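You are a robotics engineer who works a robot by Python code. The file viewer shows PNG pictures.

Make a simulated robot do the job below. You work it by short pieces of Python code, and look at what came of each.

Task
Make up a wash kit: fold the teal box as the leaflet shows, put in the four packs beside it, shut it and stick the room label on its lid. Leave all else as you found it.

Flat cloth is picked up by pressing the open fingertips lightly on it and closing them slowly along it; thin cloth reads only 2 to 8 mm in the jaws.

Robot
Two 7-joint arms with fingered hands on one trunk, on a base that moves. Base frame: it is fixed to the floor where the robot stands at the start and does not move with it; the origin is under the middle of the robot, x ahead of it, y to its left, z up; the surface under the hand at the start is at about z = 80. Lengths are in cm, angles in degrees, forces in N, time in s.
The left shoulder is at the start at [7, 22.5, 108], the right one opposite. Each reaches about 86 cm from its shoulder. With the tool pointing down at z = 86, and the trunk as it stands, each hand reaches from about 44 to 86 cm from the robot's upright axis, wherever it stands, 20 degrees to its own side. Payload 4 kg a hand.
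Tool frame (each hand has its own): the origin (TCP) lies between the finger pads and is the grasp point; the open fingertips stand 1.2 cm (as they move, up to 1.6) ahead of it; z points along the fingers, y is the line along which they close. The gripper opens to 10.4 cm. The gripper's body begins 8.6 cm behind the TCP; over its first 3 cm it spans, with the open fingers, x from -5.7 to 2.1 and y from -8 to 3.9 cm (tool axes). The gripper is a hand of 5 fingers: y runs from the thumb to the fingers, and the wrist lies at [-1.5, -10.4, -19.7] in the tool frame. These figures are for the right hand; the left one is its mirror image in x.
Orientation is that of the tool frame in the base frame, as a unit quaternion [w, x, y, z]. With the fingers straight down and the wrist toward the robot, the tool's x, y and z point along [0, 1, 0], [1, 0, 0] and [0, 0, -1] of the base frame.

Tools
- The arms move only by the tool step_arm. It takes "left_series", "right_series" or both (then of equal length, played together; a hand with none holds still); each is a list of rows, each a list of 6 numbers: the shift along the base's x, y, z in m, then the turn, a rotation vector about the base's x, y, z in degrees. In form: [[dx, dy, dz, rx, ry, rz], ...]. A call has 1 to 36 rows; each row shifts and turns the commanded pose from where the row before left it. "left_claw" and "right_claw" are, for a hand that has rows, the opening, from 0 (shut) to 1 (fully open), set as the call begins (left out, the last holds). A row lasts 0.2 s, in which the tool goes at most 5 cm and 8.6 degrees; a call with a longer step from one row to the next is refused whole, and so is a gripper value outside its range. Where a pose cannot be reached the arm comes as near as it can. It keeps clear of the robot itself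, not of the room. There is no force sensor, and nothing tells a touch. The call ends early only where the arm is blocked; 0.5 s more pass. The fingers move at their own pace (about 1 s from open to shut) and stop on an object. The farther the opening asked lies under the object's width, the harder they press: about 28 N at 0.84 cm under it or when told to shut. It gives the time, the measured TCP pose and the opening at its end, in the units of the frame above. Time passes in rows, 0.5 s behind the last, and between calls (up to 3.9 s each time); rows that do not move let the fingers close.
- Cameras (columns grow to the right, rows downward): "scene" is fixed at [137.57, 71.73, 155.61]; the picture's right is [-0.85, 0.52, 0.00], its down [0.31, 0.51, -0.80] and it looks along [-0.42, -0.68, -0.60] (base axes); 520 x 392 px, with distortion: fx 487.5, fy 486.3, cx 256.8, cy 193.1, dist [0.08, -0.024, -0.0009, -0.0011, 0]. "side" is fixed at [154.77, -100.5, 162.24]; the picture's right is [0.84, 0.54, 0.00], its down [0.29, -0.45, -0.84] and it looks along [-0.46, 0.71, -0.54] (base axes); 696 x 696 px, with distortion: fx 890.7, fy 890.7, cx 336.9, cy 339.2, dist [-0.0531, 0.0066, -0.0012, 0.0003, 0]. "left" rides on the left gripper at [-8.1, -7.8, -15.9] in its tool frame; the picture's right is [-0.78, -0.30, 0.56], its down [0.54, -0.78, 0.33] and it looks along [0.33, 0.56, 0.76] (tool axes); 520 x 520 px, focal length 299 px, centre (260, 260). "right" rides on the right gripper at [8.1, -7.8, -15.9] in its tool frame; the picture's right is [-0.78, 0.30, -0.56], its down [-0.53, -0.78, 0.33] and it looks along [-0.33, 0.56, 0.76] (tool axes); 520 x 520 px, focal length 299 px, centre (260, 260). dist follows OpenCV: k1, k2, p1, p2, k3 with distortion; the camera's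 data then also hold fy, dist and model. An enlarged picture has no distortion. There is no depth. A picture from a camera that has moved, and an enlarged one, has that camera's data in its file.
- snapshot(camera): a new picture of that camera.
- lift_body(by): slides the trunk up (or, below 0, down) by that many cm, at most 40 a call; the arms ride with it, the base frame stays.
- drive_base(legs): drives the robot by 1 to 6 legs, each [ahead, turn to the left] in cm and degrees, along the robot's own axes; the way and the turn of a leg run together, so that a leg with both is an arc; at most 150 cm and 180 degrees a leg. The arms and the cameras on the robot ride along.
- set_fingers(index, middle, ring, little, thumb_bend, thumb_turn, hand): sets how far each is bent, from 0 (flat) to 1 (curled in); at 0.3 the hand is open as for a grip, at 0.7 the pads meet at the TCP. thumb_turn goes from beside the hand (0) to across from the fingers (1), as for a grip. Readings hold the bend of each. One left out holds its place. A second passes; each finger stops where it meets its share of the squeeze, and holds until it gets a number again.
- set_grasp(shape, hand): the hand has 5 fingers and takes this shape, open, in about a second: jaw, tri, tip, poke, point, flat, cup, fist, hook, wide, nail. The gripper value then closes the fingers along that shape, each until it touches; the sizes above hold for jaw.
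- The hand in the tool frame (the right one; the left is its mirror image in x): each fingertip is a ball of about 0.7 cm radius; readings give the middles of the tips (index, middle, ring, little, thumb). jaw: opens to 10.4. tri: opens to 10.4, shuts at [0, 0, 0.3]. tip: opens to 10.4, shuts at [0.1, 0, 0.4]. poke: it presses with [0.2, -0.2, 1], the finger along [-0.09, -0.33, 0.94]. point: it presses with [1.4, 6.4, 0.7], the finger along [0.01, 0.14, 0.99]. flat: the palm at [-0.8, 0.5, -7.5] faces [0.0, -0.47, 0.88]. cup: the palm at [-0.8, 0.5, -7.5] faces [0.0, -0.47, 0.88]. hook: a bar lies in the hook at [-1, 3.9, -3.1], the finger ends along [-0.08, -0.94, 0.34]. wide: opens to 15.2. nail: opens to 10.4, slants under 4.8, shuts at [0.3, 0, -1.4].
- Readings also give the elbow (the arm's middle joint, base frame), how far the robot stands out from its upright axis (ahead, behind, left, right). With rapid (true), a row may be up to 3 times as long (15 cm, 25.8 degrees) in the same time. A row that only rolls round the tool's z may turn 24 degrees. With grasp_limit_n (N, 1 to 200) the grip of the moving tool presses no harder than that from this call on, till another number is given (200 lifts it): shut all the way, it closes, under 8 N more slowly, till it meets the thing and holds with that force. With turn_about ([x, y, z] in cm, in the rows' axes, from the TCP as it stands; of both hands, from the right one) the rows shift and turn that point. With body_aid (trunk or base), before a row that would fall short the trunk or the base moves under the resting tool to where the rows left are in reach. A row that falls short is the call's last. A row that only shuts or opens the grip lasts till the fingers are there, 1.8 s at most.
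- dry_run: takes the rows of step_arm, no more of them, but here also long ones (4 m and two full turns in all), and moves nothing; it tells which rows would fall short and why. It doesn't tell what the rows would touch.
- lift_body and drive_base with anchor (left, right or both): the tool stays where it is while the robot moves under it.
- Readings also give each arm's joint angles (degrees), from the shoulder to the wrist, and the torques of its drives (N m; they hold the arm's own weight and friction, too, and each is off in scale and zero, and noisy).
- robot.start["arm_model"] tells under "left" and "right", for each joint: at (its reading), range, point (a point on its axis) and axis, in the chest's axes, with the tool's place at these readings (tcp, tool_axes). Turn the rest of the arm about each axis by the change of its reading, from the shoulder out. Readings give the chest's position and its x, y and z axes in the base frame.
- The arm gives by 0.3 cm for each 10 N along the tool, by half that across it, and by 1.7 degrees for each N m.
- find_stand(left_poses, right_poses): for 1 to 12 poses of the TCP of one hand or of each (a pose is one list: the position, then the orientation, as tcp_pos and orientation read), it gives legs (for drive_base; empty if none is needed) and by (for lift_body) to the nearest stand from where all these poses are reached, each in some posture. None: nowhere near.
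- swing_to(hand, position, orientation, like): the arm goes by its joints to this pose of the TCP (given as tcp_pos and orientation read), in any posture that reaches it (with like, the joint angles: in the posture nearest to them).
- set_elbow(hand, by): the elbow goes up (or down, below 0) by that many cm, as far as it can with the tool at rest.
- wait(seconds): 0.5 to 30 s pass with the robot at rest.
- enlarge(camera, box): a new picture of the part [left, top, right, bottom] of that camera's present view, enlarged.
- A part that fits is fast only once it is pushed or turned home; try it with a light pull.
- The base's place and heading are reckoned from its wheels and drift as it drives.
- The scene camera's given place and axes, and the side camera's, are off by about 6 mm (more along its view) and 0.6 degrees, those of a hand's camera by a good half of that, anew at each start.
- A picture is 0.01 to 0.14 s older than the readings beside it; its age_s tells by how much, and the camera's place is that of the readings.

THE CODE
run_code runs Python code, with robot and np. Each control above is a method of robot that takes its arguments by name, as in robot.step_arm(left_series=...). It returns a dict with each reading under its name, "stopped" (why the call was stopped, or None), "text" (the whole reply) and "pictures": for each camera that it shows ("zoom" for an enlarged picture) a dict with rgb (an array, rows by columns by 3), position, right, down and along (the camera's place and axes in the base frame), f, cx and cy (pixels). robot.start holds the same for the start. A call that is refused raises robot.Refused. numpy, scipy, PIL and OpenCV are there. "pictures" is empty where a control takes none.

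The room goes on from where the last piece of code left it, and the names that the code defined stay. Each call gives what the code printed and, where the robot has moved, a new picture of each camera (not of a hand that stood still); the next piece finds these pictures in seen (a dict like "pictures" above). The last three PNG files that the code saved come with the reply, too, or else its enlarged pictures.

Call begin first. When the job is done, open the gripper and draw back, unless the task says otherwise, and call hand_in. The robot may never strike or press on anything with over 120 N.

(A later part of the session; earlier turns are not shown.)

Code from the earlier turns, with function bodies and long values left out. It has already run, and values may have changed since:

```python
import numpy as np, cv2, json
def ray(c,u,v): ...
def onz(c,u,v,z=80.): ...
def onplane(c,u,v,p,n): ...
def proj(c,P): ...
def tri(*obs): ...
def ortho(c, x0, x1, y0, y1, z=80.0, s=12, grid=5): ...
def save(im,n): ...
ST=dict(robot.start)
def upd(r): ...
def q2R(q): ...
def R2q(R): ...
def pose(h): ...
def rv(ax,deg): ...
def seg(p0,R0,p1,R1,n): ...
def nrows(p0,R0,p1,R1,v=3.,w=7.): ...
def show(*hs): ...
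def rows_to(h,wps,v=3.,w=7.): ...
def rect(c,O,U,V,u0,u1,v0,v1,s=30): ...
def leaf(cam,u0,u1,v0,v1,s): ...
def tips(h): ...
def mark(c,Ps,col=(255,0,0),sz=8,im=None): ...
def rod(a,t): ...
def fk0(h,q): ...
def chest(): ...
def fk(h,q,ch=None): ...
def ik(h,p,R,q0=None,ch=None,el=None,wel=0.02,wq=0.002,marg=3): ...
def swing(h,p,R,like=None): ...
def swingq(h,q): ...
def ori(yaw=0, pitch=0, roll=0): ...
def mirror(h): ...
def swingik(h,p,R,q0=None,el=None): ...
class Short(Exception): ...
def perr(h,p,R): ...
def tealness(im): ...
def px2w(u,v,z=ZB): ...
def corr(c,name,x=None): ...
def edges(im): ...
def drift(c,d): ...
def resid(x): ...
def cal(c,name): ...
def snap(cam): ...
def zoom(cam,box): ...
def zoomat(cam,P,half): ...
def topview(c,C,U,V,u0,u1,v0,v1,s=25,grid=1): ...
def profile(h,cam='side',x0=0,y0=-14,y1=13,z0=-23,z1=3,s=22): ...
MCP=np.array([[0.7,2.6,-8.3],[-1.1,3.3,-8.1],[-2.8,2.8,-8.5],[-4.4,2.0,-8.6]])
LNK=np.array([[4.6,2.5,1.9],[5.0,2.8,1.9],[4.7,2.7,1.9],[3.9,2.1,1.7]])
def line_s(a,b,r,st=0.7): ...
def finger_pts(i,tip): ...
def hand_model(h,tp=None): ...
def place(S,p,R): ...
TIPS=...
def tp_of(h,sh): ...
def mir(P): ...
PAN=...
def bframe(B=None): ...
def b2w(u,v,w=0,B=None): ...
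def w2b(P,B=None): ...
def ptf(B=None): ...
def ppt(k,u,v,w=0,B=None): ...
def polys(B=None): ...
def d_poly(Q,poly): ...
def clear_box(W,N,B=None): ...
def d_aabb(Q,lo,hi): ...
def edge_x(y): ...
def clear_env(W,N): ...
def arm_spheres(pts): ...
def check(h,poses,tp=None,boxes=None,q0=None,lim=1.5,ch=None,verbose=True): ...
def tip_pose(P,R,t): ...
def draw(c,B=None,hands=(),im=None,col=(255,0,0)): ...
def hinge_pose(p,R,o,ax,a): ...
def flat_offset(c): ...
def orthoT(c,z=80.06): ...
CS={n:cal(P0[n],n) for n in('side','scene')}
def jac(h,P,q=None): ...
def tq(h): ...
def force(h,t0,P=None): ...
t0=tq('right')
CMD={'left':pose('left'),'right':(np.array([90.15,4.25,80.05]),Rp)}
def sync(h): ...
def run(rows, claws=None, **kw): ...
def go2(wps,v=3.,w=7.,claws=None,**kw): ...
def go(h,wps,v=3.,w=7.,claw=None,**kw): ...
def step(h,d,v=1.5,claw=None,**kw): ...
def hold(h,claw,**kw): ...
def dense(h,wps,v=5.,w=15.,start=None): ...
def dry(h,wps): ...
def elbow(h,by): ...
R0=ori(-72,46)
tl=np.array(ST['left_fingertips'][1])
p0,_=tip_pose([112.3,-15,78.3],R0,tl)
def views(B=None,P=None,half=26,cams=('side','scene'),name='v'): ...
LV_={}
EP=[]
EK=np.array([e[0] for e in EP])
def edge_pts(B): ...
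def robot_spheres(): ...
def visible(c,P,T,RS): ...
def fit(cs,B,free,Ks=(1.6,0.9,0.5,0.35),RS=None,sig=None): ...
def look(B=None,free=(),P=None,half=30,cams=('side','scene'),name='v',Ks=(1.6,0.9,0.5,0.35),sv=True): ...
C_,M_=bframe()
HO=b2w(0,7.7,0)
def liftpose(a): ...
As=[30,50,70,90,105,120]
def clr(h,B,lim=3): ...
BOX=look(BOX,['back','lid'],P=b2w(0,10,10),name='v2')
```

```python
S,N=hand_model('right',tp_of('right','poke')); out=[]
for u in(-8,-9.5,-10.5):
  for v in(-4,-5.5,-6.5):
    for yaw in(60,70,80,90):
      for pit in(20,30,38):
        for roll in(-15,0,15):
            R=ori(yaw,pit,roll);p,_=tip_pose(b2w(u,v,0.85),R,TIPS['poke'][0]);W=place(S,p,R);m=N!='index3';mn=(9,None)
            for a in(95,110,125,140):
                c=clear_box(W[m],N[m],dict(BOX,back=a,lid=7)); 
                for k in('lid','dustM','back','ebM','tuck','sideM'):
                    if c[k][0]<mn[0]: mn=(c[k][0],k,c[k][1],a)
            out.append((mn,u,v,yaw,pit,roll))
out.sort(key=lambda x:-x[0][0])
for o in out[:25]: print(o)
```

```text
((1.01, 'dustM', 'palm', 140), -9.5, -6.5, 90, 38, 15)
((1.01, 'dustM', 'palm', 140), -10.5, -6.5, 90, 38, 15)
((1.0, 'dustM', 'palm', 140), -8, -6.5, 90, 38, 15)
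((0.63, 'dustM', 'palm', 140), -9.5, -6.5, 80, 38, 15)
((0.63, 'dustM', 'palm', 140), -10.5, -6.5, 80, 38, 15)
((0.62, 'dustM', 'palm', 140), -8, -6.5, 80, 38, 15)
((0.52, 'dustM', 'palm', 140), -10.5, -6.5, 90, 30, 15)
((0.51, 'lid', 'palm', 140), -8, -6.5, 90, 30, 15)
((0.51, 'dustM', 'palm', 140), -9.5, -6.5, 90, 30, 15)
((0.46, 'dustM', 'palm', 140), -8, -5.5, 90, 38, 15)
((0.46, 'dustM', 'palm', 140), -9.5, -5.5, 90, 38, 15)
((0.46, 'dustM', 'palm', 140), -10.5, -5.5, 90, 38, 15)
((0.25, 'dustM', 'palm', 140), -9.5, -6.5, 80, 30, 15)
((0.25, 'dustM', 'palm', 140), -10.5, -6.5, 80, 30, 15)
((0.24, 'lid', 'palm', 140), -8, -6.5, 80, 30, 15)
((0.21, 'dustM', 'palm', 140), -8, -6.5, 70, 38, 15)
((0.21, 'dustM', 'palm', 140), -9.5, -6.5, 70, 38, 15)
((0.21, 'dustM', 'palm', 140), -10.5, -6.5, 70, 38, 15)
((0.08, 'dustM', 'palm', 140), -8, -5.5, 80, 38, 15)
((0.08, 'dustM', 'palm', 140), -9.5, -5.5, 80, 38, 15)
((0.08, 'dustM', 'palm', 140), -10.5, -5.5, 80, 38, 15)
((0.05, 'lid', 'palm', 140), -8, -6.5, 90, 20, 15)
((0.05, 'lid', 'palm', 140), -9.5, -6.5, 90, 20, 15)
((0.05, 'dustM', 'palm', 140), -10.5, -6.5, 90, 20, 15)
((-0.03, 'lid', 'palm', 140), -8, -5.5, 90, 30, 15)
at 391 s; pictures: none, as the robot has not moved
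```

```python
def finger_pts(i,tip):
    m=MCP[i];L=LNK[i];d=np.linalg.norm(tip[1:]-m[1:]); best=None
    if tip[1]-m[1]>5 and d>L.sum()*0.95 and tip[2]<-1.5: return [m+(tip-m)*f for f in(0,.5,.8,1)]
    for a in np.radians(np.arange(0,125,2.)):
        v=L[0]+L[1]*np.exp(1j*a)+L[2]*np.exp(1j*1.7*a)
        if best is None or abs(abs(v)-d)<best[0]: best=(abs(abs(v)-d),a,v)
    _,a,v=best; t=complex(*(tip[1:]-m[1:])); r=t/v
    js=[L[0]*r,(L[0]+L[1]*np.exp(1j*a))*r]
    return [m]+[np.array([m[0]+(tip[0]-m[0])*f,m[1]+j.real,m[2]+j.imag]) for f,j in zip((.5,.8),js)]+[tip]
S,N=hand_model('right',tp_of('right','flat')); out=[]
for u in(-3,-5,-7):
  for v in(-3.5,-5):
    for yaw in(68,78,88):
      for pit in(5,12,20):
            R=ori(yaw,pit,0);p,_=tip_pose(b2w(u,v,0.85),R,TIPS['flat'][1]);W=place(S,p,R);mn=(9,None)
            for a in(80,95,110,125,140):
                c=clear_box(W,N,dict(BOX,back=a,lid=7)); 
                for k in('lid','dustM','back','ebM','tuck'):
                    if c[k][0]<mn[0]: mn=(c[k][0],k,c[k][1],a)
            out.append((mn,u,v,yaw,pit,c['sideM'],c['inM']))
out.sort(key=lambda x:-x[0][0])
for o in out[:30]: print(o)
```

```text
((2.79, 'dustM', 'palm', 140), -7, -5, 88, 20, (0.17, 'thumb0'), (0.45, 'thumb0'))
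((2.62, 'dustM', 'palm', 140), -5, -5, 88, 20, (0.17, 'thumb0'), (1.63, 'thumb0'))
((2.48, 'dustM', 'palm', 140), -3, -5, 88, 20, (0.17, 'thumb0'), (2.79, 'thumb0'))
((2.13, 'dustM', 'palm', 140), -7, -3.5, 88, 20, (0.17, 'thumb0'), (0.45, 'thumb0'))
((1.96, 'dustM', 'palm', 140), -7, -5, 78, 20, (0.17, 'thumb0'), (0.75, 'thumb0'))
((1.87, 'dustM', 'palm', 140), -5, -3.5, 88, 20, (0.17, 'thumb0'), (1.63, 'thumb0'))
((1.67, 'dustM', 'palm', 140), -3, -3.5, 88, 20, (0.17, 'thumb0'), (2.79, 'thumb0'))
((1.59, 'dustM', 'palm', 140), -7, -3.5, 78, 20, (0.17, 'thumb0'), (0.75, 'thumb0'))
((1.58, 'dustM', 'palm', 140), -5, -5, 78, 20, (0.17, 'thumb0'), (1.79, 'thumb0'))
((1.35, 'dustM', 'palm', 140), -7, -5, 88, 12, (1.35, 'thumb1'), (2.02, 'thumb0'))
((1.32, 'dustM', 'palm', 140), -7, -5, 68, 20, (0.17, 'thumb0'), (1.15, 'thumb0'))
((1.19, 'dustM', 'palm', 140), -3, -5, 78, 20, (0.17, 'thumb0'), (2.84, 'thumb0'))
((0.95, 'dustM', 'palm', 140), -5, -5, 88, 12, (1.35, 'thumb1'), (3.12, 'thumb0'))
((0.93, 'dustM', 'palm', 140), -5, -3.5, 78, 20, (0.17, 'thumb0'), (1.79, 'thumb0'))
((0.64, 'dustM', 'palm', 140), -5, -5, 68, 20, (0.17, 'thumb0'), (2.13, 'thumb0'))
((0.64, 'dustM', 'palm', 140), -7, -3.5, 88, 12, (1.35, 'thumb1'), (2.02, 'thumb0'))
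((0.56, 'dustM', 'palm', 140), -3, -3.5, 78, 20, (0.17, 'thumb0'), (2.84, 'thumb0'))
((0.55, 'dustM', 'palm', 140), -3, -5, 88, 12, (1.37, 'thumb1'), (4.52, 'thumb0'))
((0.48, 'dustM', 'palm', 140), -7, -5, 78, 12, (1.35, 'thumb1'), (2.24, 'thumb0'))
((0.4, 'ebM', 'thumb0', 140), -7, -3.5, 68, 20, (0.17, 'thumb0'), (1.15, 'thumb0'))
((0.24, 'dustM', 'palm', 140), -5, -3.5, 68, 20, (0.17, 'thumb0'), (2.13, 'thumb0'))
((0.15, 'dustM', 'palm', 140), -5, -3.5, 88, 12, (1.35, 'thumb1'), (3.12, 'thumb0'))
((0.14, 'dustM', 'palm', 140), -3, -5, 68, 20, (0.17, 'thumb0'), (3.1, 'cuff'))
((0.05, 'dustM', 'palm', 140), -7, -3.5, 78, 12, (1.35, 'thumb1'), (2.24, 'thumb0'))
((0.01, 'dustM', 'palm', 140), -7, -5, 88, 5, (2.3, 'thumb3'), (3.45, 'thumb0'))
((-0.19, 'dustM', 'palm', 140), -5, -5, 78, 12, (1.35, 'thumb1'), (3.45, 'thumb0'))
((-0.2, 'dustM', 'palm', 140), -7, -5, 68, 12, (1.35, 'thumb1'), (2.73, 'thumb0'))
((-0.26, 'dustM', 'palm', 140), -3, -3.5, 88, 12, (1.37, 'thumb1'), (4.52, 'thumb0'))
((-0.33, 'dustM', 'palm', 140), -3, -3.5, 68, 20, (0.17, 'thumb0'), (3.1, 'cuff'))
((-0.62, 'dustM', 'palm', 140), -5, -3.5, 78, 12, (1.35, 'thumb1'), (3.45, 'thumb0'))
at 391 s; pictures: none, as the robot has not moved
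```

```python
def fingers(h,**kw): return upd(robot.set_fingers(hand=h,**{k:float(v) for k,v in kw.items()}))
def grasp(h,sh): return upd(robot.set_grasp(hand=h,shape=sh))
def wait(s): return upd(robot.wait(seconds=float(s)))
def press(h,F,d=(0,0,-1),st=0.3,nmax=14,P=None,t0=None,vb=True):
    d=np.array(d,float);d/=np.linalg.norm(d)
    if t0 is None: step(h,d*0.2); t0=tq(h)
    for i in range(nmax):
        step(h,d*st); f=force(h,t0,None if P is None else P())
        if vb: print(i,'tip',tips(h)[0],'F',f.round(1))
        if -f@d>=F: break
    return t0
step('right',[0,0,2.5]); go('right',[(CMD['right'][0]+[0,4,4],ori(85,16))])
grasp('right','flat'); fingers('right',index=0.12,middle=0.17,ring=0.12); wait(0.5); print(ST['right_fingertips'])
Rp=ori(85,17); T=np.array(ST['right_fingertips']); print((T@Rp.T)[:,2])
pin=tip_pose(b2w(-5,-5,0.85+1.2),Rp,T[1])
r=check('right',[(pin[0]+[0,0,3],Rp),pin,(pin[0]-[0,0,1.2],Rp)],boxes=[BOX,BOX,dict(BOX,back=138,lid=7)],lim=2.5)
```

```text
[[0.9, 8.41, -1.09], [-0.92, 8.19, -0.1], [-3.0, 8.42, -1.17], [-5.39, 7.21, -3.12], [4.0, 5.73, -4.68]]
[3.5  2.49 3.58 5.09 6.15]
0 [88.8 10.2 82.6] ik 0.0 [ 48  27 -34  46  97 -81 -90] el [119.  26. 103.] {}
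1 [88.8 10.2 79.6] ik 0.0 [ 48  25 -34  39  96 -80 -96] el [119.  25. 103.] {'table': (1.48, 'middle3'), 'base': (1.25, 'middle3'), 'front': (2.4, 'ring3')}
2 [88.8 10.2 78.4] ik 0.0 [ 49  23 -34  35  96 -80 -99] el [119.  24. 103.] {'table': (0.28, 'middle3'), 'base': (0.05, 'middle3'), 'front': (1.24, 'ring3'), 'back': (1.95, 'thumb3'), 'lid': (1.19, 'thumb3'), 'ebM': (2.39, 'thumb1'), 'dustM': (-0.14, 'palm')}
at 395 s; pictures: scene, right, side
```

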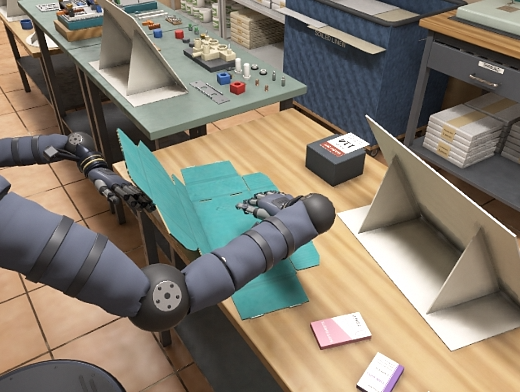

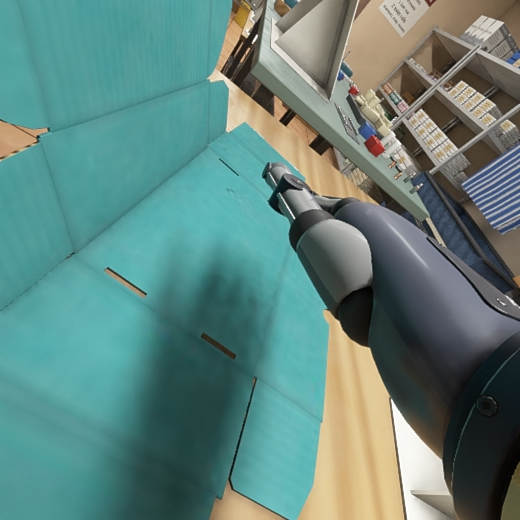

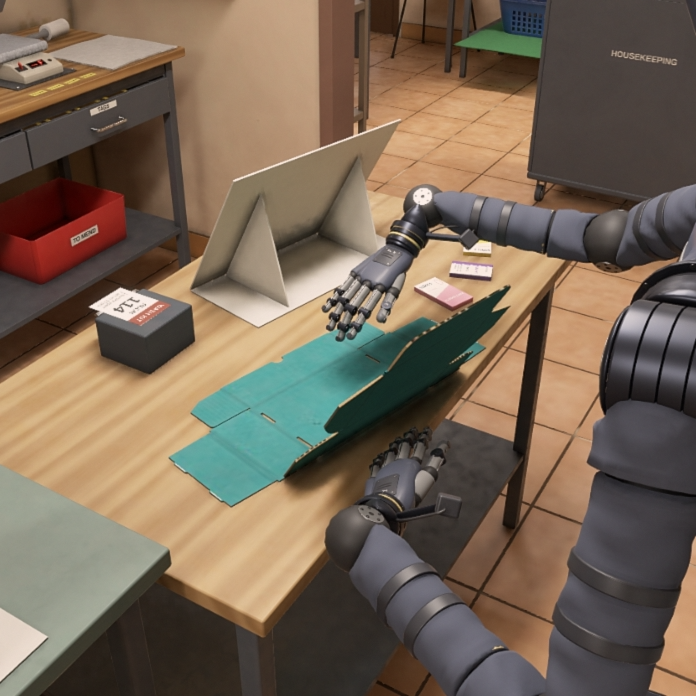

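```python
fingers('right',middle=0.095); wait(0.5)
Rp=ori(87,20); T=np.array(ST['right_fingertips']); print((T@Rp.T)[:,2])
pin=tip_pose(b2w(-5,-4.6,0.85+0.8),Rp,T[1])
r=check('right',[pin,(pin[0]-[0,0,0.8],Rp)],boxes=[BOX,dict(BOX,back=138,lid=7)],lim=2.5)
go('right',[(pin[0]+[0,0,3],Rp),pin],v=2)
t0=press('right',16,P=lambda:tips('right')[1]); print(ST['right_fingertips'],tips('right'))
for a in (120,130,135,140): print(a,clr('right',dict(BOX,back=a,lid=7),2.5))
def liftpose(a):
    f=min(max(a,0),70)/70; g=np.clip((a-50)/30,0,1)
    p,R=p0-M_[:,1]*(f*5.0+g*1.5)-M_[:,0]*(f*4+g*3),R0
    return hinge_pose(p,R,HO,M_[:,0],a)
As=[50,70,90,105,120,130,142]
r=check('left',[liftpose(a) for a in As],None,[dict(BOX,back=max(61,a-5),lid=5) for a in As],lim=1.5)
```

```text
[3.9  3.9  3.98 5.4  6.36]
0 [89.1 10.9 77.7] ik 0.0 [  52   21  -33   24   98  -84 -107] el [117.  23. 104.] {'table': (1.08, 'index3'), 'base': (0.85, 'index3'), 'front': (1.2, 'ring3')}
1 [89.1 10.9 76.9] ik 0.0 [  53   20  -33   19   97  -84 -110] el [116.  22. 104.] {'table': (0.28, 'index3'), 'base': (0.05, 'index3'), 'front': (0.57, 'ring3'), 'back': (2.25, 'thumb3'), 'lid': (2.06, 'thumb3'), 'dustM': (1.4, 'palm'), 'sideM': (1.72, 'thumb0')}
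0 tip [89.71  3.21 81.01] F [-0.2 -0.6  0.1]
1 tip [89.56  3.54 80.65] F [-0.6 -0.7  2. ]
2 tip [89.77  3.46 80.94] F [-0.1  3.3  4.3]
3 tip [89.58  3.24 80.94] F [-0.3  0.9  7.5]
4 tip [89.77  3.38 80.72] F [-1.   2.4  8.7]
5 tip [89.69  3.24 80.86] F [-1.3 -0.6 11.2]
TXT ['right hand out of reach, approached as far as the arm can: row 1 (row 1: the arm is stretched; short by 0.4 cm and 0.0 degrees)']
Traceback (most recent call last):
  File "code36", line 30, in step
    def step(h,d,v=1.5,claw=None,**kw): return go(h,[(CMD[h][0]+np.array(d,float),None)],v=v,claw=claw,**kw)
                                               ~~^^^^^^^^^^^^^^^^^^^^^^^^^^^^^^^^^^^^^^^^^^^^^^^^^^^^^^^^^^^
  File "code36", line 29, in go
    def go(h,wps,v=3.,w=7.,claw=None,**kw): return go2({h:wps},v,w,None if claw is None else {h:claw},**kw)
                                                   ~~~^^^^^^^^^^^^^^^^^^^^^^^^^^^^^^^^^^^^^^^^^^^^^^^^^^^^^
  File "code36", line 28, in go2
    return run(rows,claws,**kw)
  File "code36", line 15, in run
    raise Short(str(t)+str(r['stopped']))
Short: ['right hand out of reach, approached as far as the arm can: row 1 (row 1: the arm is stretched; short by 0.4 cm and 0.0 degrees)']None
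at 404 s; pictures: scene, right, side
```

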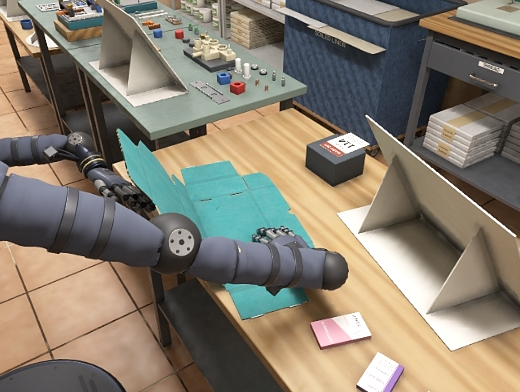

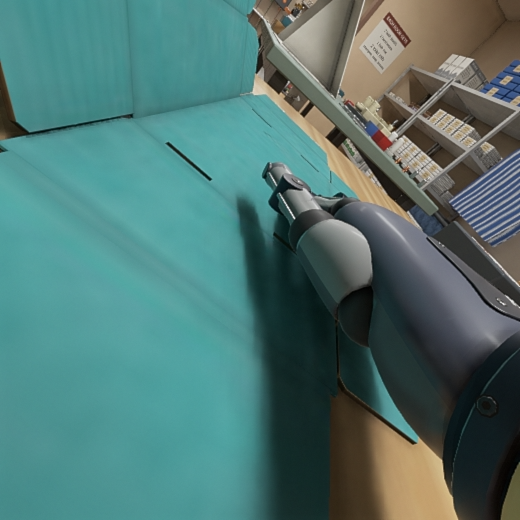

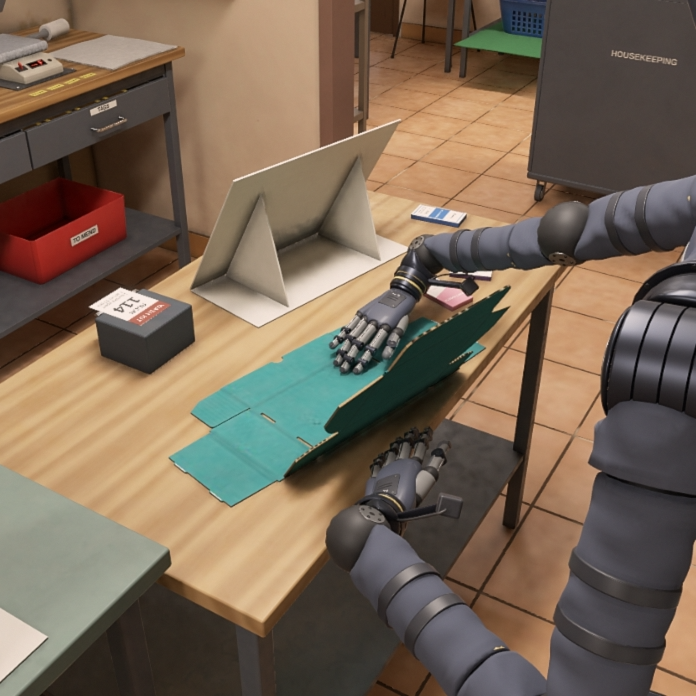

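```python
ta=tq('right'); print(pose('right')[0])
step('right',[0,0,2.5]); print(pose('right')[0],CMD['right'][0],'force before lift-off',force('right',ta,tips('right')[1]))
step('right',[0,0,1.0])
r=upd(robot.lift_body(by=-9,anchor='both')); print(ST['chest position']); show(); sync('left'); sync('right')
go('right',[(pin[0]+[0,0,0.2],Rp)],v=1.5)
t0=press('right',16,P=lambda:tips('right')[1]); print(ST['right_fingertips'],pose('right')[0],CMD['right'][0])
for a in (120,130,135,140): print(a,clr('right',dict(BOX,back=a,lid=7),2.5))
def liftpose(a):
    f=min(max(a,0),70)/70; g=np.clip((a-50)/30,0,1)
    p,R=p0-M_[:,1]*(f*5.0+g*1.5)-M_[:,0]*(f*4+g*3),R0
    return hinge_pose(p,R,HO,M_[:,0],a)
As=[50,70,90,105,120,130,142]
r=check('left',[liftpose(a) for a in As],None,[dict(BOX,back=max(61,a-5),lid=5) for a in As],lim=1.5)
```

```text
[89.19 10.82 76.52]
[89.23 10.95 78.12] [89.19 10.82 79.02] force before lift-off [ -0.36  -3.77 -11.01]
[149.58, -10.91, 112.83]
left [115.55 -18.39  81.26] z [ 0.25  0.58 -0.78] y [-0.56  0.74  0.37] w 0.0 J [-4.3, 34.5, -13.3, 122.3, 87.2, -64.2, -24.2] el [142.4, -51.92, 85.37]
right [89.22 10.87 79.34] z [-0.02 -0.33 -0.94] y [-0.05 -0.94  0.34] w 3.93 J [49.1, 30.9, -32.9, 52.9, 100.2, -85.1, -85.6] el [119.89, 27.69, 95.46]
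0 tip [89.59  3.47 81.18] F [-0.3  0.1  0.1]
1 tip [89.68  3.43 80.85] F [-0.1  1.2  0.8]
2 tip [89.75  3.38 80.77] F [-0.   0.9  1.1]
3 tip [89.68  3.47 80.87] F [-0.3  1.8  4.9]
4 tip [89.83  3.21 80.89] F [0.7 0.9 5.4]
5 tip [89.79  3.25 80.77] F [0.3 2.2 8.2]
6 tip [89.81  3.38 80.7 ] F [1.3 2.9 9.6]
7 tip [89.97  3.14 80.81] F [-0.2  1.9 11.4]
8 tip [90.18  3.21 80.78] F [ 1.4  1.7 12.5]
9 tip [90.12  3.1  81.05] F [-0.5  3.7 14.2]
10 tip [90.23  2.96 81.15] F [ 1.6  1.  16.8]
[[1.43, 9.01, -1.78], [-1.26, 9.48, -0.99], [-3.11, 8.59, -1.29], [-5.39, 7.21, -3.12], [4.0, 5.73, -4.68]] [89.03 10.57 75.96] [89.15 10.95 74.45]
120 {'base': (-0.13, 'ring3'), 'front': (0.4, 'ring3'), 'sideM': (0.48, 'thumb0'), 'topM': (1.84, 'thumb0'), 'inM': (2.18, 'thumb0')}
130 {'base': (-0.13, 'ring3'), 'front': (0.4, 'ring3'), 'sideM': (0.48, 'thumb0'), 'topM': (1.84, 'thumb0'), 'inM': (2.18, 'thumb0')}
135 {'base': (-0.13, 'ring3'), 'front': (0.4, 'ring3'), 'sideM': (0.48, 'thumb0'), 'topM': (1.84, 'thumb0'), 'inM': (2.18, 'thumb0')}
140 {'base': (-0.13, 'ring3'), 'front': (0.4, 'ring3'), 'lid': (2.45, 'thumb3'), 'dustM': (1.9, 'palm'), 'sideM': (0.48, 'thumb0'), 'topM': (1.84, 'thumb0'), 'inM': (2.18, 'thumb0')}
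0 [114.8 -17.3  85.3] ik 0.0 [  8  34 -18 121  87 -73  -3] el [137. -51.  86.] {}
1 [111.8 -13.4  89. ] ik 0.0 [ 25  27 -26 110  89 -84  20] el [128. -47.  87.] {'back': (0.81, 'ring3'), 'lid': (0.29, 'middle3'), 'dustP': (0.74, 'cuff')}
2 [108.1 -11.6  93. ] ik 0.0 [ 38  20 -30  95  95 -93  35] el [122. -44.  90.] {'back': (0.64, 'ring3'), 'lid': (0.29, 'middle3'), 'dustP': (0.27, 'cuff')}
3 [104.5 -10.8  95.3] ik 0.0 [  47   15  -31   79  100 -100   42] el [118. -41.  92.] {'back': (0.63, 'ring3'), 'lid': (0.28, 'middle3'), 'dustP': (0.27, 'cuff')}
4 [100.4  -9.9  96.6] ik 0.0 [  55    9  -33   57  103 -107   45] el [115. -37.  96.] {'back': (0.62, 'ring3'), 'lid': (0.28, 'middle3'), 'dustP': (0.26, 'cuff')}
5 [97.5 -9.3 96.8] ik 0.0 [  63    3  -34   37  104 -111   44] el [113. -34.  99.] {'back': (0.62, 'ring3'), 'lid': (0.27, 'middle3'), 'dustP': (0.25, 'cuff')}
6 [94.1 -8.5 96.4] ik 2.3 [  76   -3  -86    8  153 -112   37] el [111. -30. 105.] {'back': (0.61, 'ring3'), 'lid': (0.26, 'middle3'), 'dustP': (0.24, 'cuff')}
at 417 s; pictures: scene, right, side
```

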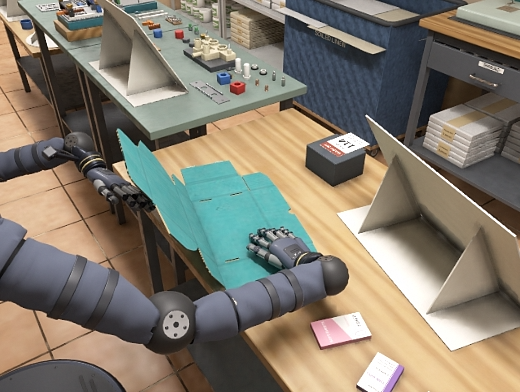

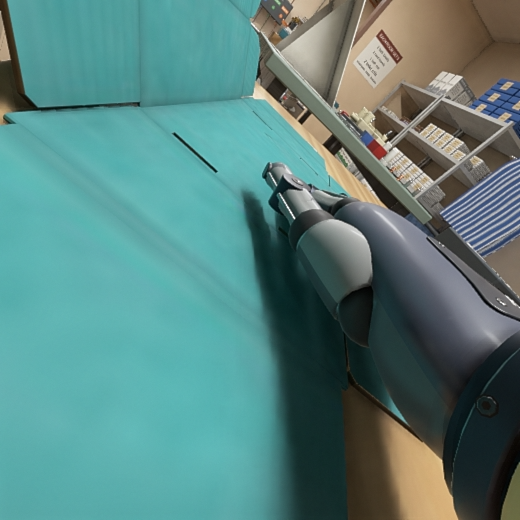

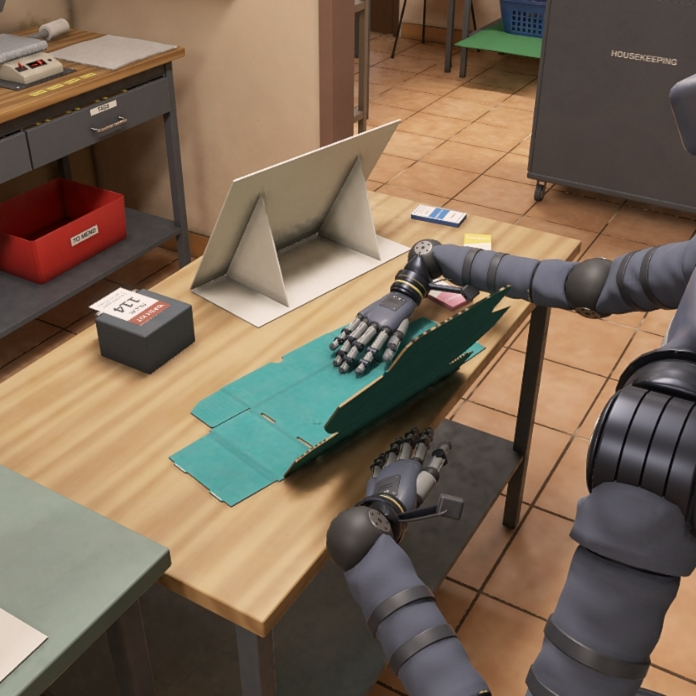

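```python
def liftpose(a):
    f=min(max(a,0),70)/70; g=np.clip((a-50)/30,0,1); k=np.clip((a-70)/50,0,1)
    tip=p0+R0@tl-M_[:,1]*(f*5.0+g*1.5)-M_[:,0]*(f*4+g*3)
    return hinge_pose(*tip_pose(tip,ori(-72+6*k,46+12*k),tl),HO,M_[:,0],a)
As=[50,70,90,105,120,130,142]
r=check('left',[liftpose(a) for a in As],None,[dict(BOX,back=max(61,a-5),lid=5) for a in As],lim=1.5)
go('left',[liftpose(a) for a in(45,55,65,75,85,95,105)],v=1.5,w=4)
BOX=look(dict(BOX,back=100,lid=6),['x','y','th','back','lid'],P=b2w(0,6,10),name='v1',Ks=(2.5,1.6,.9,.5,.35))
go('left',[liftpose(a) for a in(112,120,128)],v=1.5,w=4)
BOX=look(dict(BOX,back=123,lid=6),['x','y','th','back','lid'],P=b2w(0,2,10),name='v1',Ks=(2.5,1.6,.9,.5,.35))
wait(15)
go('left',[liftpose(a) for a in(120,110,100,90,80,70)],v=1.5,w=4)
BOX=look(dict(BOX,back=80,lid=0),['x','y','th','back','lid'],P=b2w(0,8,10),Ks=(3,2,1.2,.7,.5,.35),name='v2')
```

```text
0 [114.8 -17.3  85.3] ik 0.0 [  8  34 -18 121  87 -73  -3] el [137. -51.  86.] {}
1 [111.8 -13.4  89. ] ik 0.0 [ 25  27 -26 110  89 -84  20] el [128. -47.  87.] {'back': (0.81, 'ring3'), 'lid': (0.29, 'middle3'), 'dustP': (0.74, 'cuff')}
2 [108.8 -10.9  92.8] ik 0.0 [ 36  21 -30 101  91 -90  39] el [123. -44.  89.] {'back': (0.72, 'ring3'), 'lid': (0.29, 'middle3')}
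3 [105.6  -9.6  95.1] ik 0.0 [ 44  17 -32  90  93 -95  49] el [119. -42.  91.] {'back': (0.78, 'ring3'), 'lid': (0.3, 'middle3')}
4 [102.1  -8.1  96.5] ik 0.0 [  53   12  -34   75   95 -100   56] el [116. -39.  95.] {'back': (0.83, 'ring3'), 'lid': (0.3, 'middle3')}
5 [99.2 -7.5 96.9] ik 0.0 [  59    7  -35   59   97 -105   56] el [114. -36.  97.] {'back': (0.82, 'ring3'), 'lid': (0.29, 'middle3')}
6 [95.8 -6.8 96.8] ik 0.0 [  69   -1  -36   28   97 -111   50] el [111. -31. 103.] {'back': (0.81, 'ring3'), 'lid': (0.28, 'middle3')}
fit {'x': 91.02, 'y': -3.44, 'th': -12.45, 'back': 96.5, 'lid': 2.7} n {'back': 0, 'lid': 0} med 0.034
fit {'x': 91.0, 'y': -3.44, 'th': -12.59, 'back': 118.7, 'lid': 4.0} n {'back': 0, 'lid': 0} med 0.035
fit {'x': 91.01, 'y': -3.41, 'th': -12.55, 'back': 77.5, 'lid': -0.4} n {'back': 0, 'lid': 0} med 0.036
at 443 s; pictures: scene, left, side, v1.png, v2.png
```

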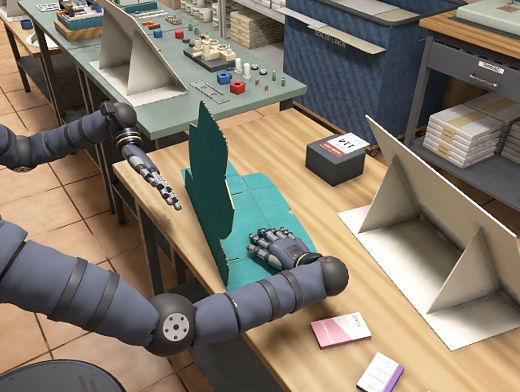

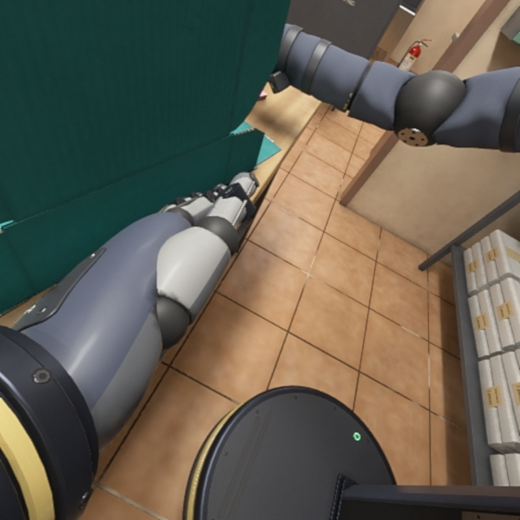

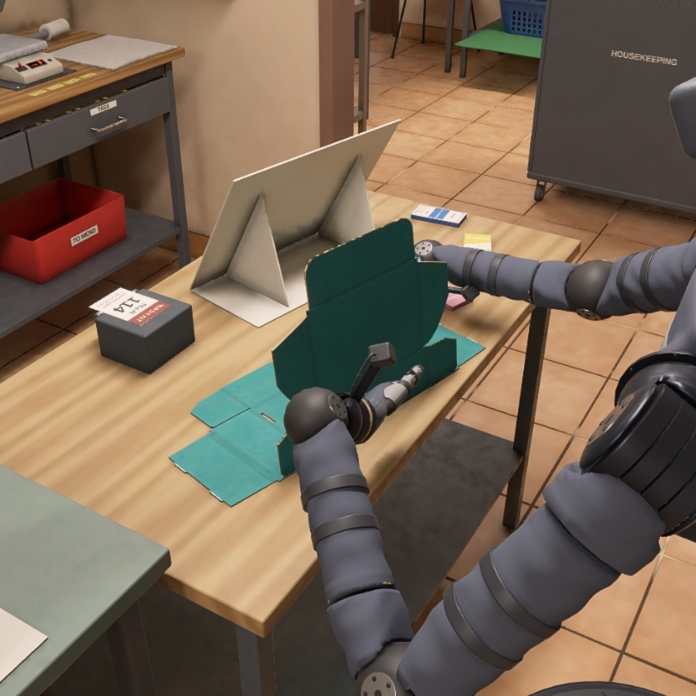

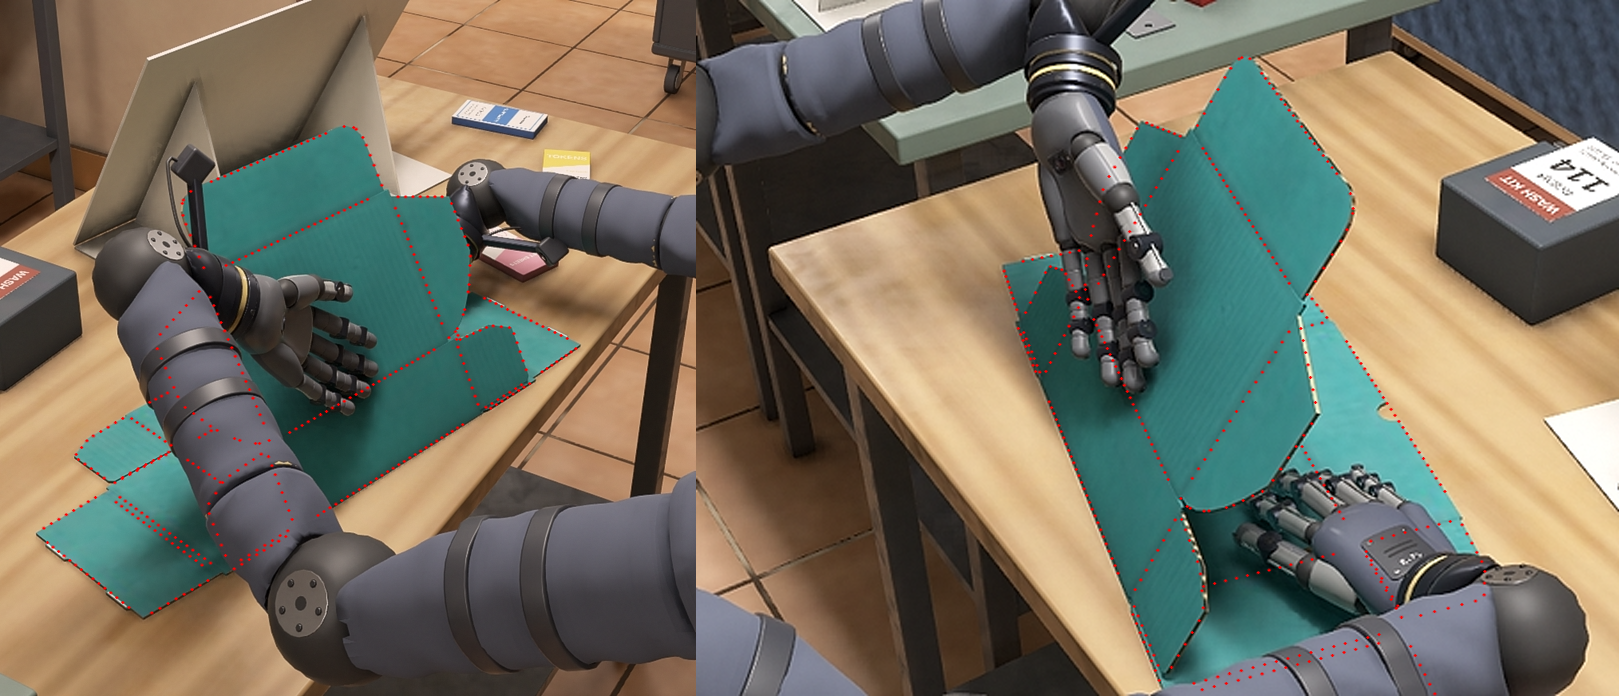

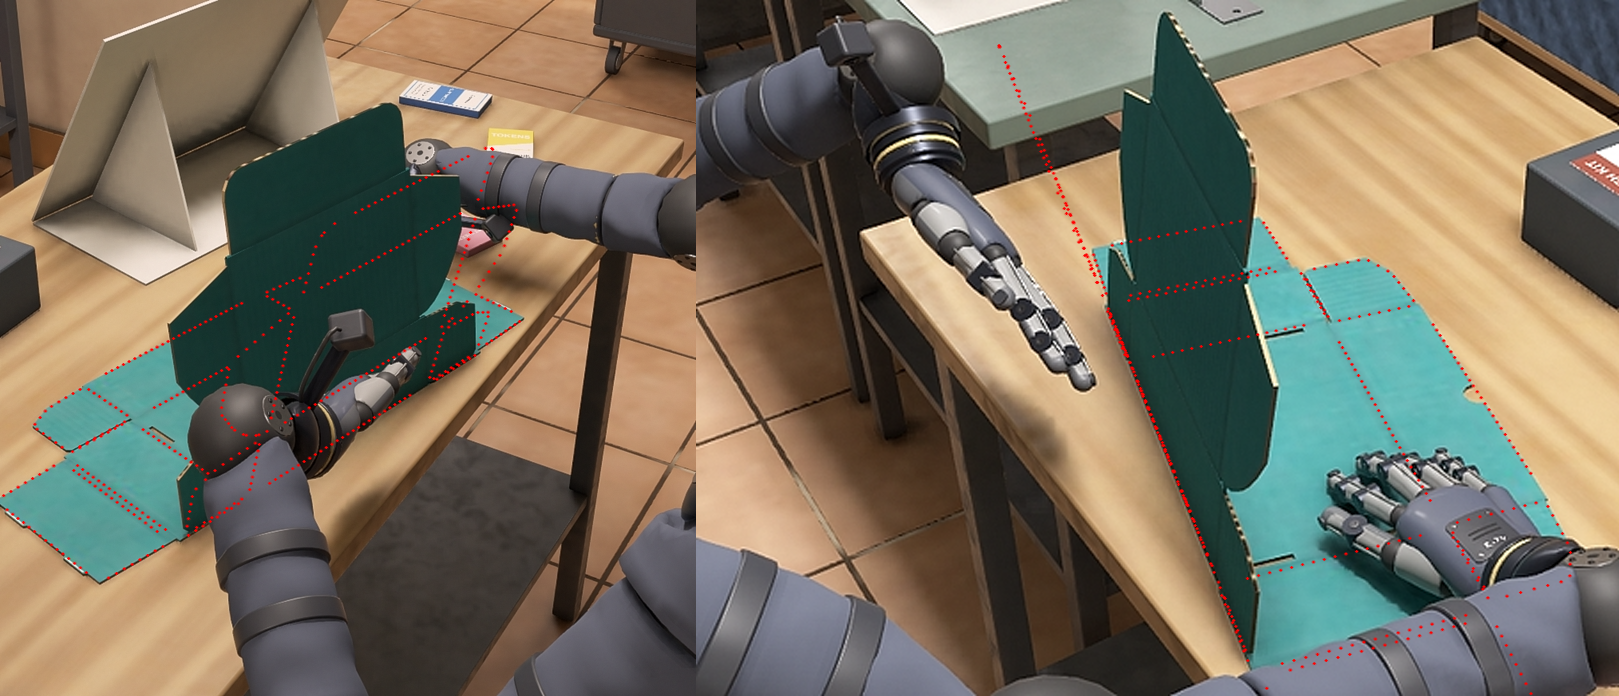

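```python
def feat(c):
    f=cv2.GaussianBlur(c['rgb'].astype(np.float32),(0,0),1.0); F=np.dstack([np.clip((f[...,1]-f[...,0])/(f.sum(2)+30),0.0,0.18)*400,np.log(f[...,1]+15)*45]).astype(np.float32)
    gx=cv2.Sobel(F,cv2.CV_32F,1,0)/4;gy=cv2.Sobel(F,cv2.CV_32F,0,1)/4; return gx,gy
def desc(k):
    o={k}
    for _ in range(4): o|={j for j in PAN if PAN[j][0] in o}
    return o
def scan(cs,B,k,vals,RS=None):
    RS=robot_spheres() if RS is None else RS;G=[feat(c) for c in cs];sc=[];m0=np.isin(EK,list(desc(k)))
    for a in vals:
        Bx=dict(B);Bx[k]=a;P,E,T=edge_pts(Bx);ok0=m0&np.array([e[3] is None or abs(Bx[e[3]])>35 for e in EP]);tot=0;n_=0
        for c,(gx,gy) in zip(cs,G):
            i=np.where(ok0&visible(c,P,T,RS))[0]
            if len(i)==0: continue
            uv=proj(c,P[i]);d=proj(c,P[i]+E[i]*.1)-uv;n=np.stack([-d[:,1],d[:,0]],1);n/=np.linalg.norm(n,axis=1)[:,None]+1e-9;best=0
            for o in(-2,0,2):
                q=(uv+n*o).astype(np.float32);a_=cv2.remap(gx,q[None,:,0],q[None,:,1],cv2.INTER_LINEAR)[0];b_=cv2.remap(gy,q[None,:,0],q[None,:,1],cv2.INTER_LINEAR)[0]
                best=np.maximum(best,np.linalg.norm(a_*n[:,:1]+b_*n[:,1:],axis=1)-np.linalg.norm(a_*n[:,1:]-b_*n[:,:1],axis=1))
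            tot+=np.minimum(best,25).sum();n_+=len(i)
        sc.append(tot/(n_+8))
    sc=np.array(sc);j=sc.argmax();print('scan',k,vals[j],round(float(sc[j]),1),'next',round(float(max([s for s,a in zip(sc,vals) if abs(a-vals[j])>8]+[0])),1));return float(vals[j])
def look(B=None,free=(),P=None,half=30,cams=('side','scene'),name='v',Ks=(1.6,0.9,0.5,0.35),sv=True,scans={}):
    B=dict(B or BOX); P=b2w(0,5,6,B) if P is None else P
    cs=[zoomat(cam,P,half) if cam in CS else snap(cam) for cam in cams]
    for cam,c in zip(cams,cs): LV_[cam]=c
    for k,(a,b) in scans.items(): B[k]=scan(cs,B,k,np.arange(a,b+.1,1. if k in('back','lid') else 2.))
    if free: B=fit(cs,B,list(free),Ks)
    if sv:
        ims=[]
        for c in cs:
            im=c['rgb'].copy();k=696/im.shape[0]
            if k!=1: im=cv2.resize(im,None,fx=k,fy=k,interpolation=cv2.INTER_CUBIC)
            Pp,E,T=edge_pts(B);v=visible(c,Pp,T,robot_spheres())
            for u,w in proj(c,Pp[v]): cv2.circle(im,(int(((u+.5)*k-.5)*16),int(((w+.5)*k-.5)*16)),14,(255,0,0),-1,cv2.LINE_AA,4)
            ims.append(im)
        save(np.hstack(ims),name)
    return B
BOX=look(BOX,['back','lid'],P=b2w(0,8,10),scans={'back':(60,120)},Ks=(.9,.5,.35))
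for t in (10,30):
    wait(t); BOX=look(BOX,['back','lid'],P=b2w(0,8,10))
```

```text
scan back 98.0 22.8 next 8.5
fit {'back': 95.7, 'lid': 3.1} n {'back': 0, 'lid': 0} med 0.035
fit {'back': 95.6, 'lid': 3.2} n {'back': 0, 'lid': 0} med 0.035
fit {'back': 95.6, 'lid': 3.1} n {'back': 0, 'lid': 0} med 0.036
at 483 s; pictures: scene, side, v.png
```

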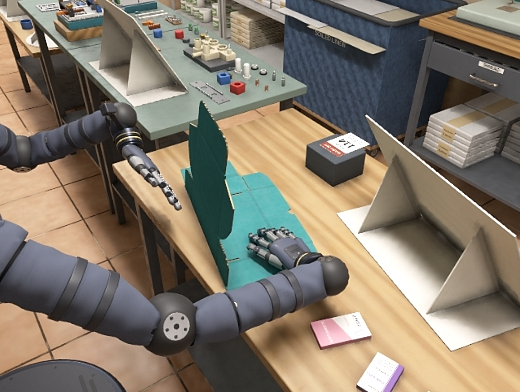

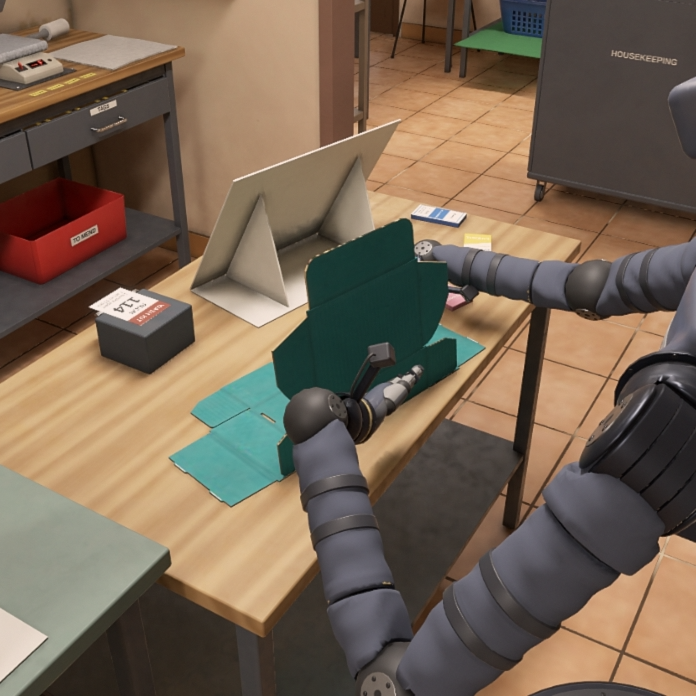

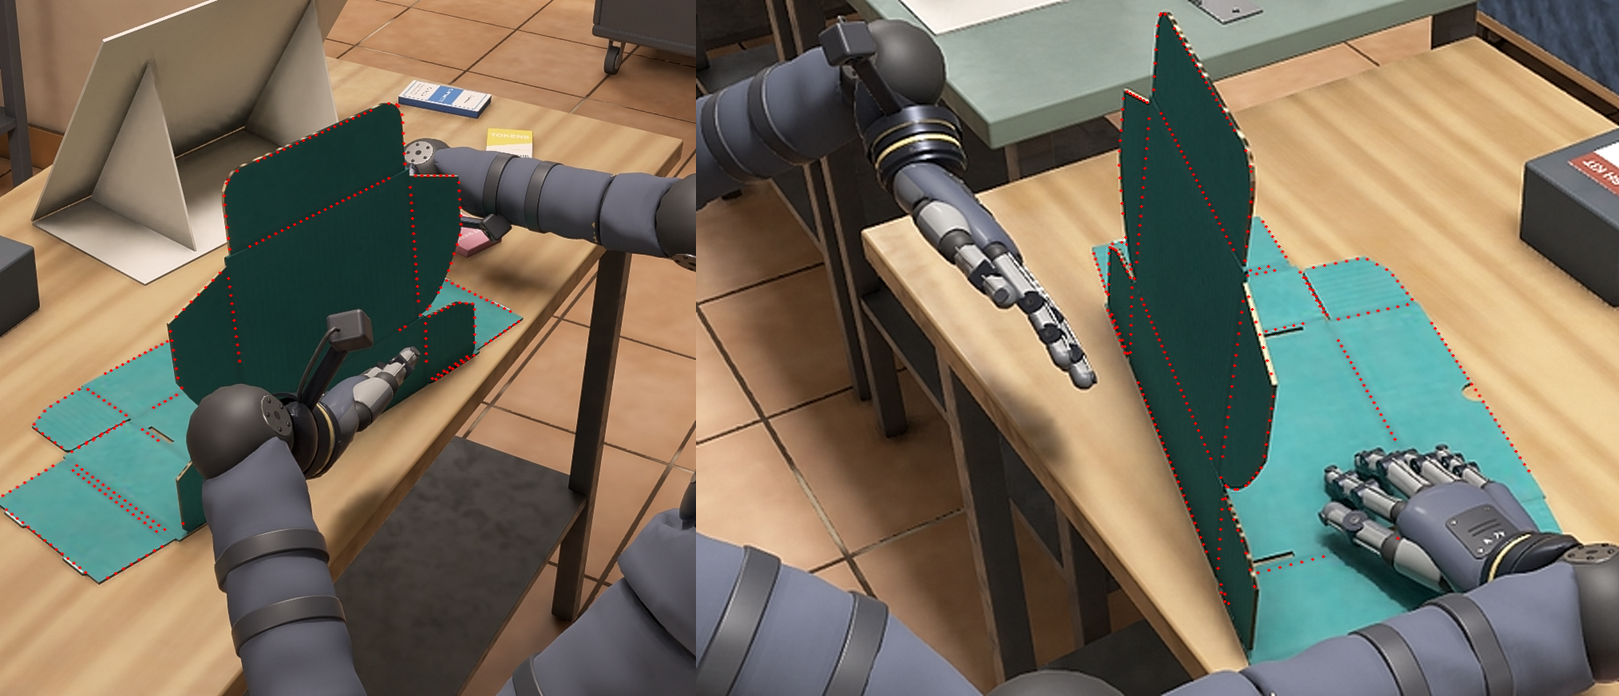

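```python
step('right',[0,0,5])
wp=[(CMD['right'][0]+[2,10,6],None),([104,26,100],ori(40,10))]
r=check('right',dense('right',wp,6,20),lim=2); go('right',wp)
wp=[(CMD['left'][0]+[2,-10,6],None),([110,-36,100],ori(-50,25))]
r=check('left',dense('left',wp,6,20),lim=2); go('left',wp)
upd(robot.lift_body(by=14)); sync('left');sync('right'); show()
grasp('right','jaw');grasp('left','jaw')
BOX=look(BOX,['x','y','th','back','lid','tuck','ebP','ebM','dustP','dustM'],P=b2w(0,4,10))
def carry_pose(B,flip):
    R,t=ptf(B)['tuck']; z=-R[:,1]; y=R[:,2]*(-1 if flip else 1); Rt=np.stack([np.cross(y,z),y,z],1); return (R@np.array([0,34,0])+t,Rt)
B1=dict(BOX,x=96.5,y=-11,th=BOX['th']); B2=dict(B1,th=85); B3=dict(B1,x=100.5,th=181.85)
Bs=[BOX,B1]+[dict(B1,th=t) for t in(20,50,85)]
r=check('right',[carry_pose(B,False) for B in Bs],q0=[90,70,-90,110,80,-55,20],boxes=Bs,lim=0)
Bs=[dict(B2,th=t,x=96.5+4*(t-85)/97) for t in(85,110,135,160,181.85)]
r=check('left',[carry_pose(B,True) for B in Bs],q0=[90,70,-90,110,80,-55,20],boxes=Bs,lim=0)
```

```text
0 [90.1 15.9 82.4] ik 0.0 [ 51  35 -30  52 102 -92 -86] el [120.  30.  97.] {}
1 [91.1 20.9 85.4] ik 0.0 [ 53  40 -28  50 104 -97 -87] el [121.  32.  98.] {}
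2 [94.4 22.2 89.1] ik 0.0 [ 42  51 -22  73 106 -87 -69] el [127.  37.  98.] {}
3 [97.6 23.5 92.7] ik 0.0 [ 33  61 -15  90 107 -78 -52] el [132.  40. 100.] {}
4 [100.8  24.7  96.4] ik 0.0 [ 21  72  -6 103 106 -69 -37] el [137.  43. 104.] {}
5 [104.  26. 100.] ik 0.0 [  6  71  18 114  96 -75 -19] el [140.  43. 103.] {}
0 [112.8 -18.4  92. ] ik 0.0 [ 27  37 -23 115  99 -83  21] el [129. -53.  89.] {}
1 [113.8 -23.4  95. ] ik 0.0 [ 25  44 -16 117 107 -86  20] el [130. -56.  91.] {}
2 [112.8 -26.6  96.3] ik 0.0 [ 23  49  -8 123 104 -84  14] el [132. -58.  93.] {}
3 [111.9 -29.7  97.5] ik 0.0 [ 17  52   3 128 100 -82   6] el [135. -59.  93.] {}
4 [110.9 -32.9  98.8] ik 0.0 [  9  51  16 132  96 -81  -4] el [137. -59.  92.] {}
5 [110. -36. 100.] ik 0.0 [  3  46  28 135  92 -81 -15] el [140. -58.  90.] {}
left [110.41 -35.86 113.99] z [-0.27  0.33 -0.91] y [-0.58  0.69  0.42] w 0.0 J [-1.0, 48.4, 29.6, 135.9, 93.7, -77.1, -16.1] el [141.26, -58.62, 105.6]
right [103.9   25.94 113.58] z [-0.14 -0.11 -0.98] y [-0.75 -0.63  0.17] w 3.48 J [-5.4, 78.0, 23.0, 114.4, 101.3, -66.0, -20.1] el [141.33, 43.99, 120.25]
fit {'x': 91.0, 'y': -3.32, 'th': -12.64, 'back': 95.1, 'lid': 3.5, 'tuck': -2.9, 'ebP': -1.4, 'ebM': -1.3, 'dustP': 0.9, 'dustM': 0.3} n {'back': 0, 'lid': 0, 'tuck': 28, 'ebP': 16, 'ebM': 27, 'dustP': 6, 'dustM': 24} med 0.032
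0 [ 95.3  -4.3 106.1] ik 0.0 [ 92  27 -93 105  61 -88  91] el [113.  25. 128.] {}
1 [100.8 -12.  106.1] ik 0.0 [ 92  16 -92 107  61 -95 103] el [111.  19. 128.] {}
2 [100.6  -9.5 106.1] ik 0.0 [ 92  28 -92 113  62 -76  69] el [113.  25. 127.] {}
3 [ 99.3  -7.6 106.1] ik 0.0 [ 89  35 -88 108  76 -63  26] el [115.  29. 126.] {}
4 [ 96.9  -6.6 106.1] ik 0.0 [ 82  31 -79  91  98 -70 -28] el [114.  27. 123.] {}
0 [ 96.9  -6.6 106.1] ik 0.0 [ 79  23 -77  83 105 -63 -41] el [112. -44. 121.] {}
1 [ 96.   -6.9 106.1] ik 0.0 [ 79  27 -79  95  83 -54  -4] el [113. -47. 121.] {}
2 [ 95.5  -7.9 106.1] ik 0.0 [ 77  27 -77 104  58 -62  34] el [113. -47. 120.] {}
3 [ 95.5  -9.5 106.1] ik 0.0 [ 76  24 -77 109  42 -80  62] el [113. -45. 119.] {}
4 [ 96.1 -11.1 106.1] ik 0.0 [ 75  20 -77 110  36 -98  82] el [112. -43. 119.] {}
at 495 s; pictures: scene, right, left, side, v.png
```

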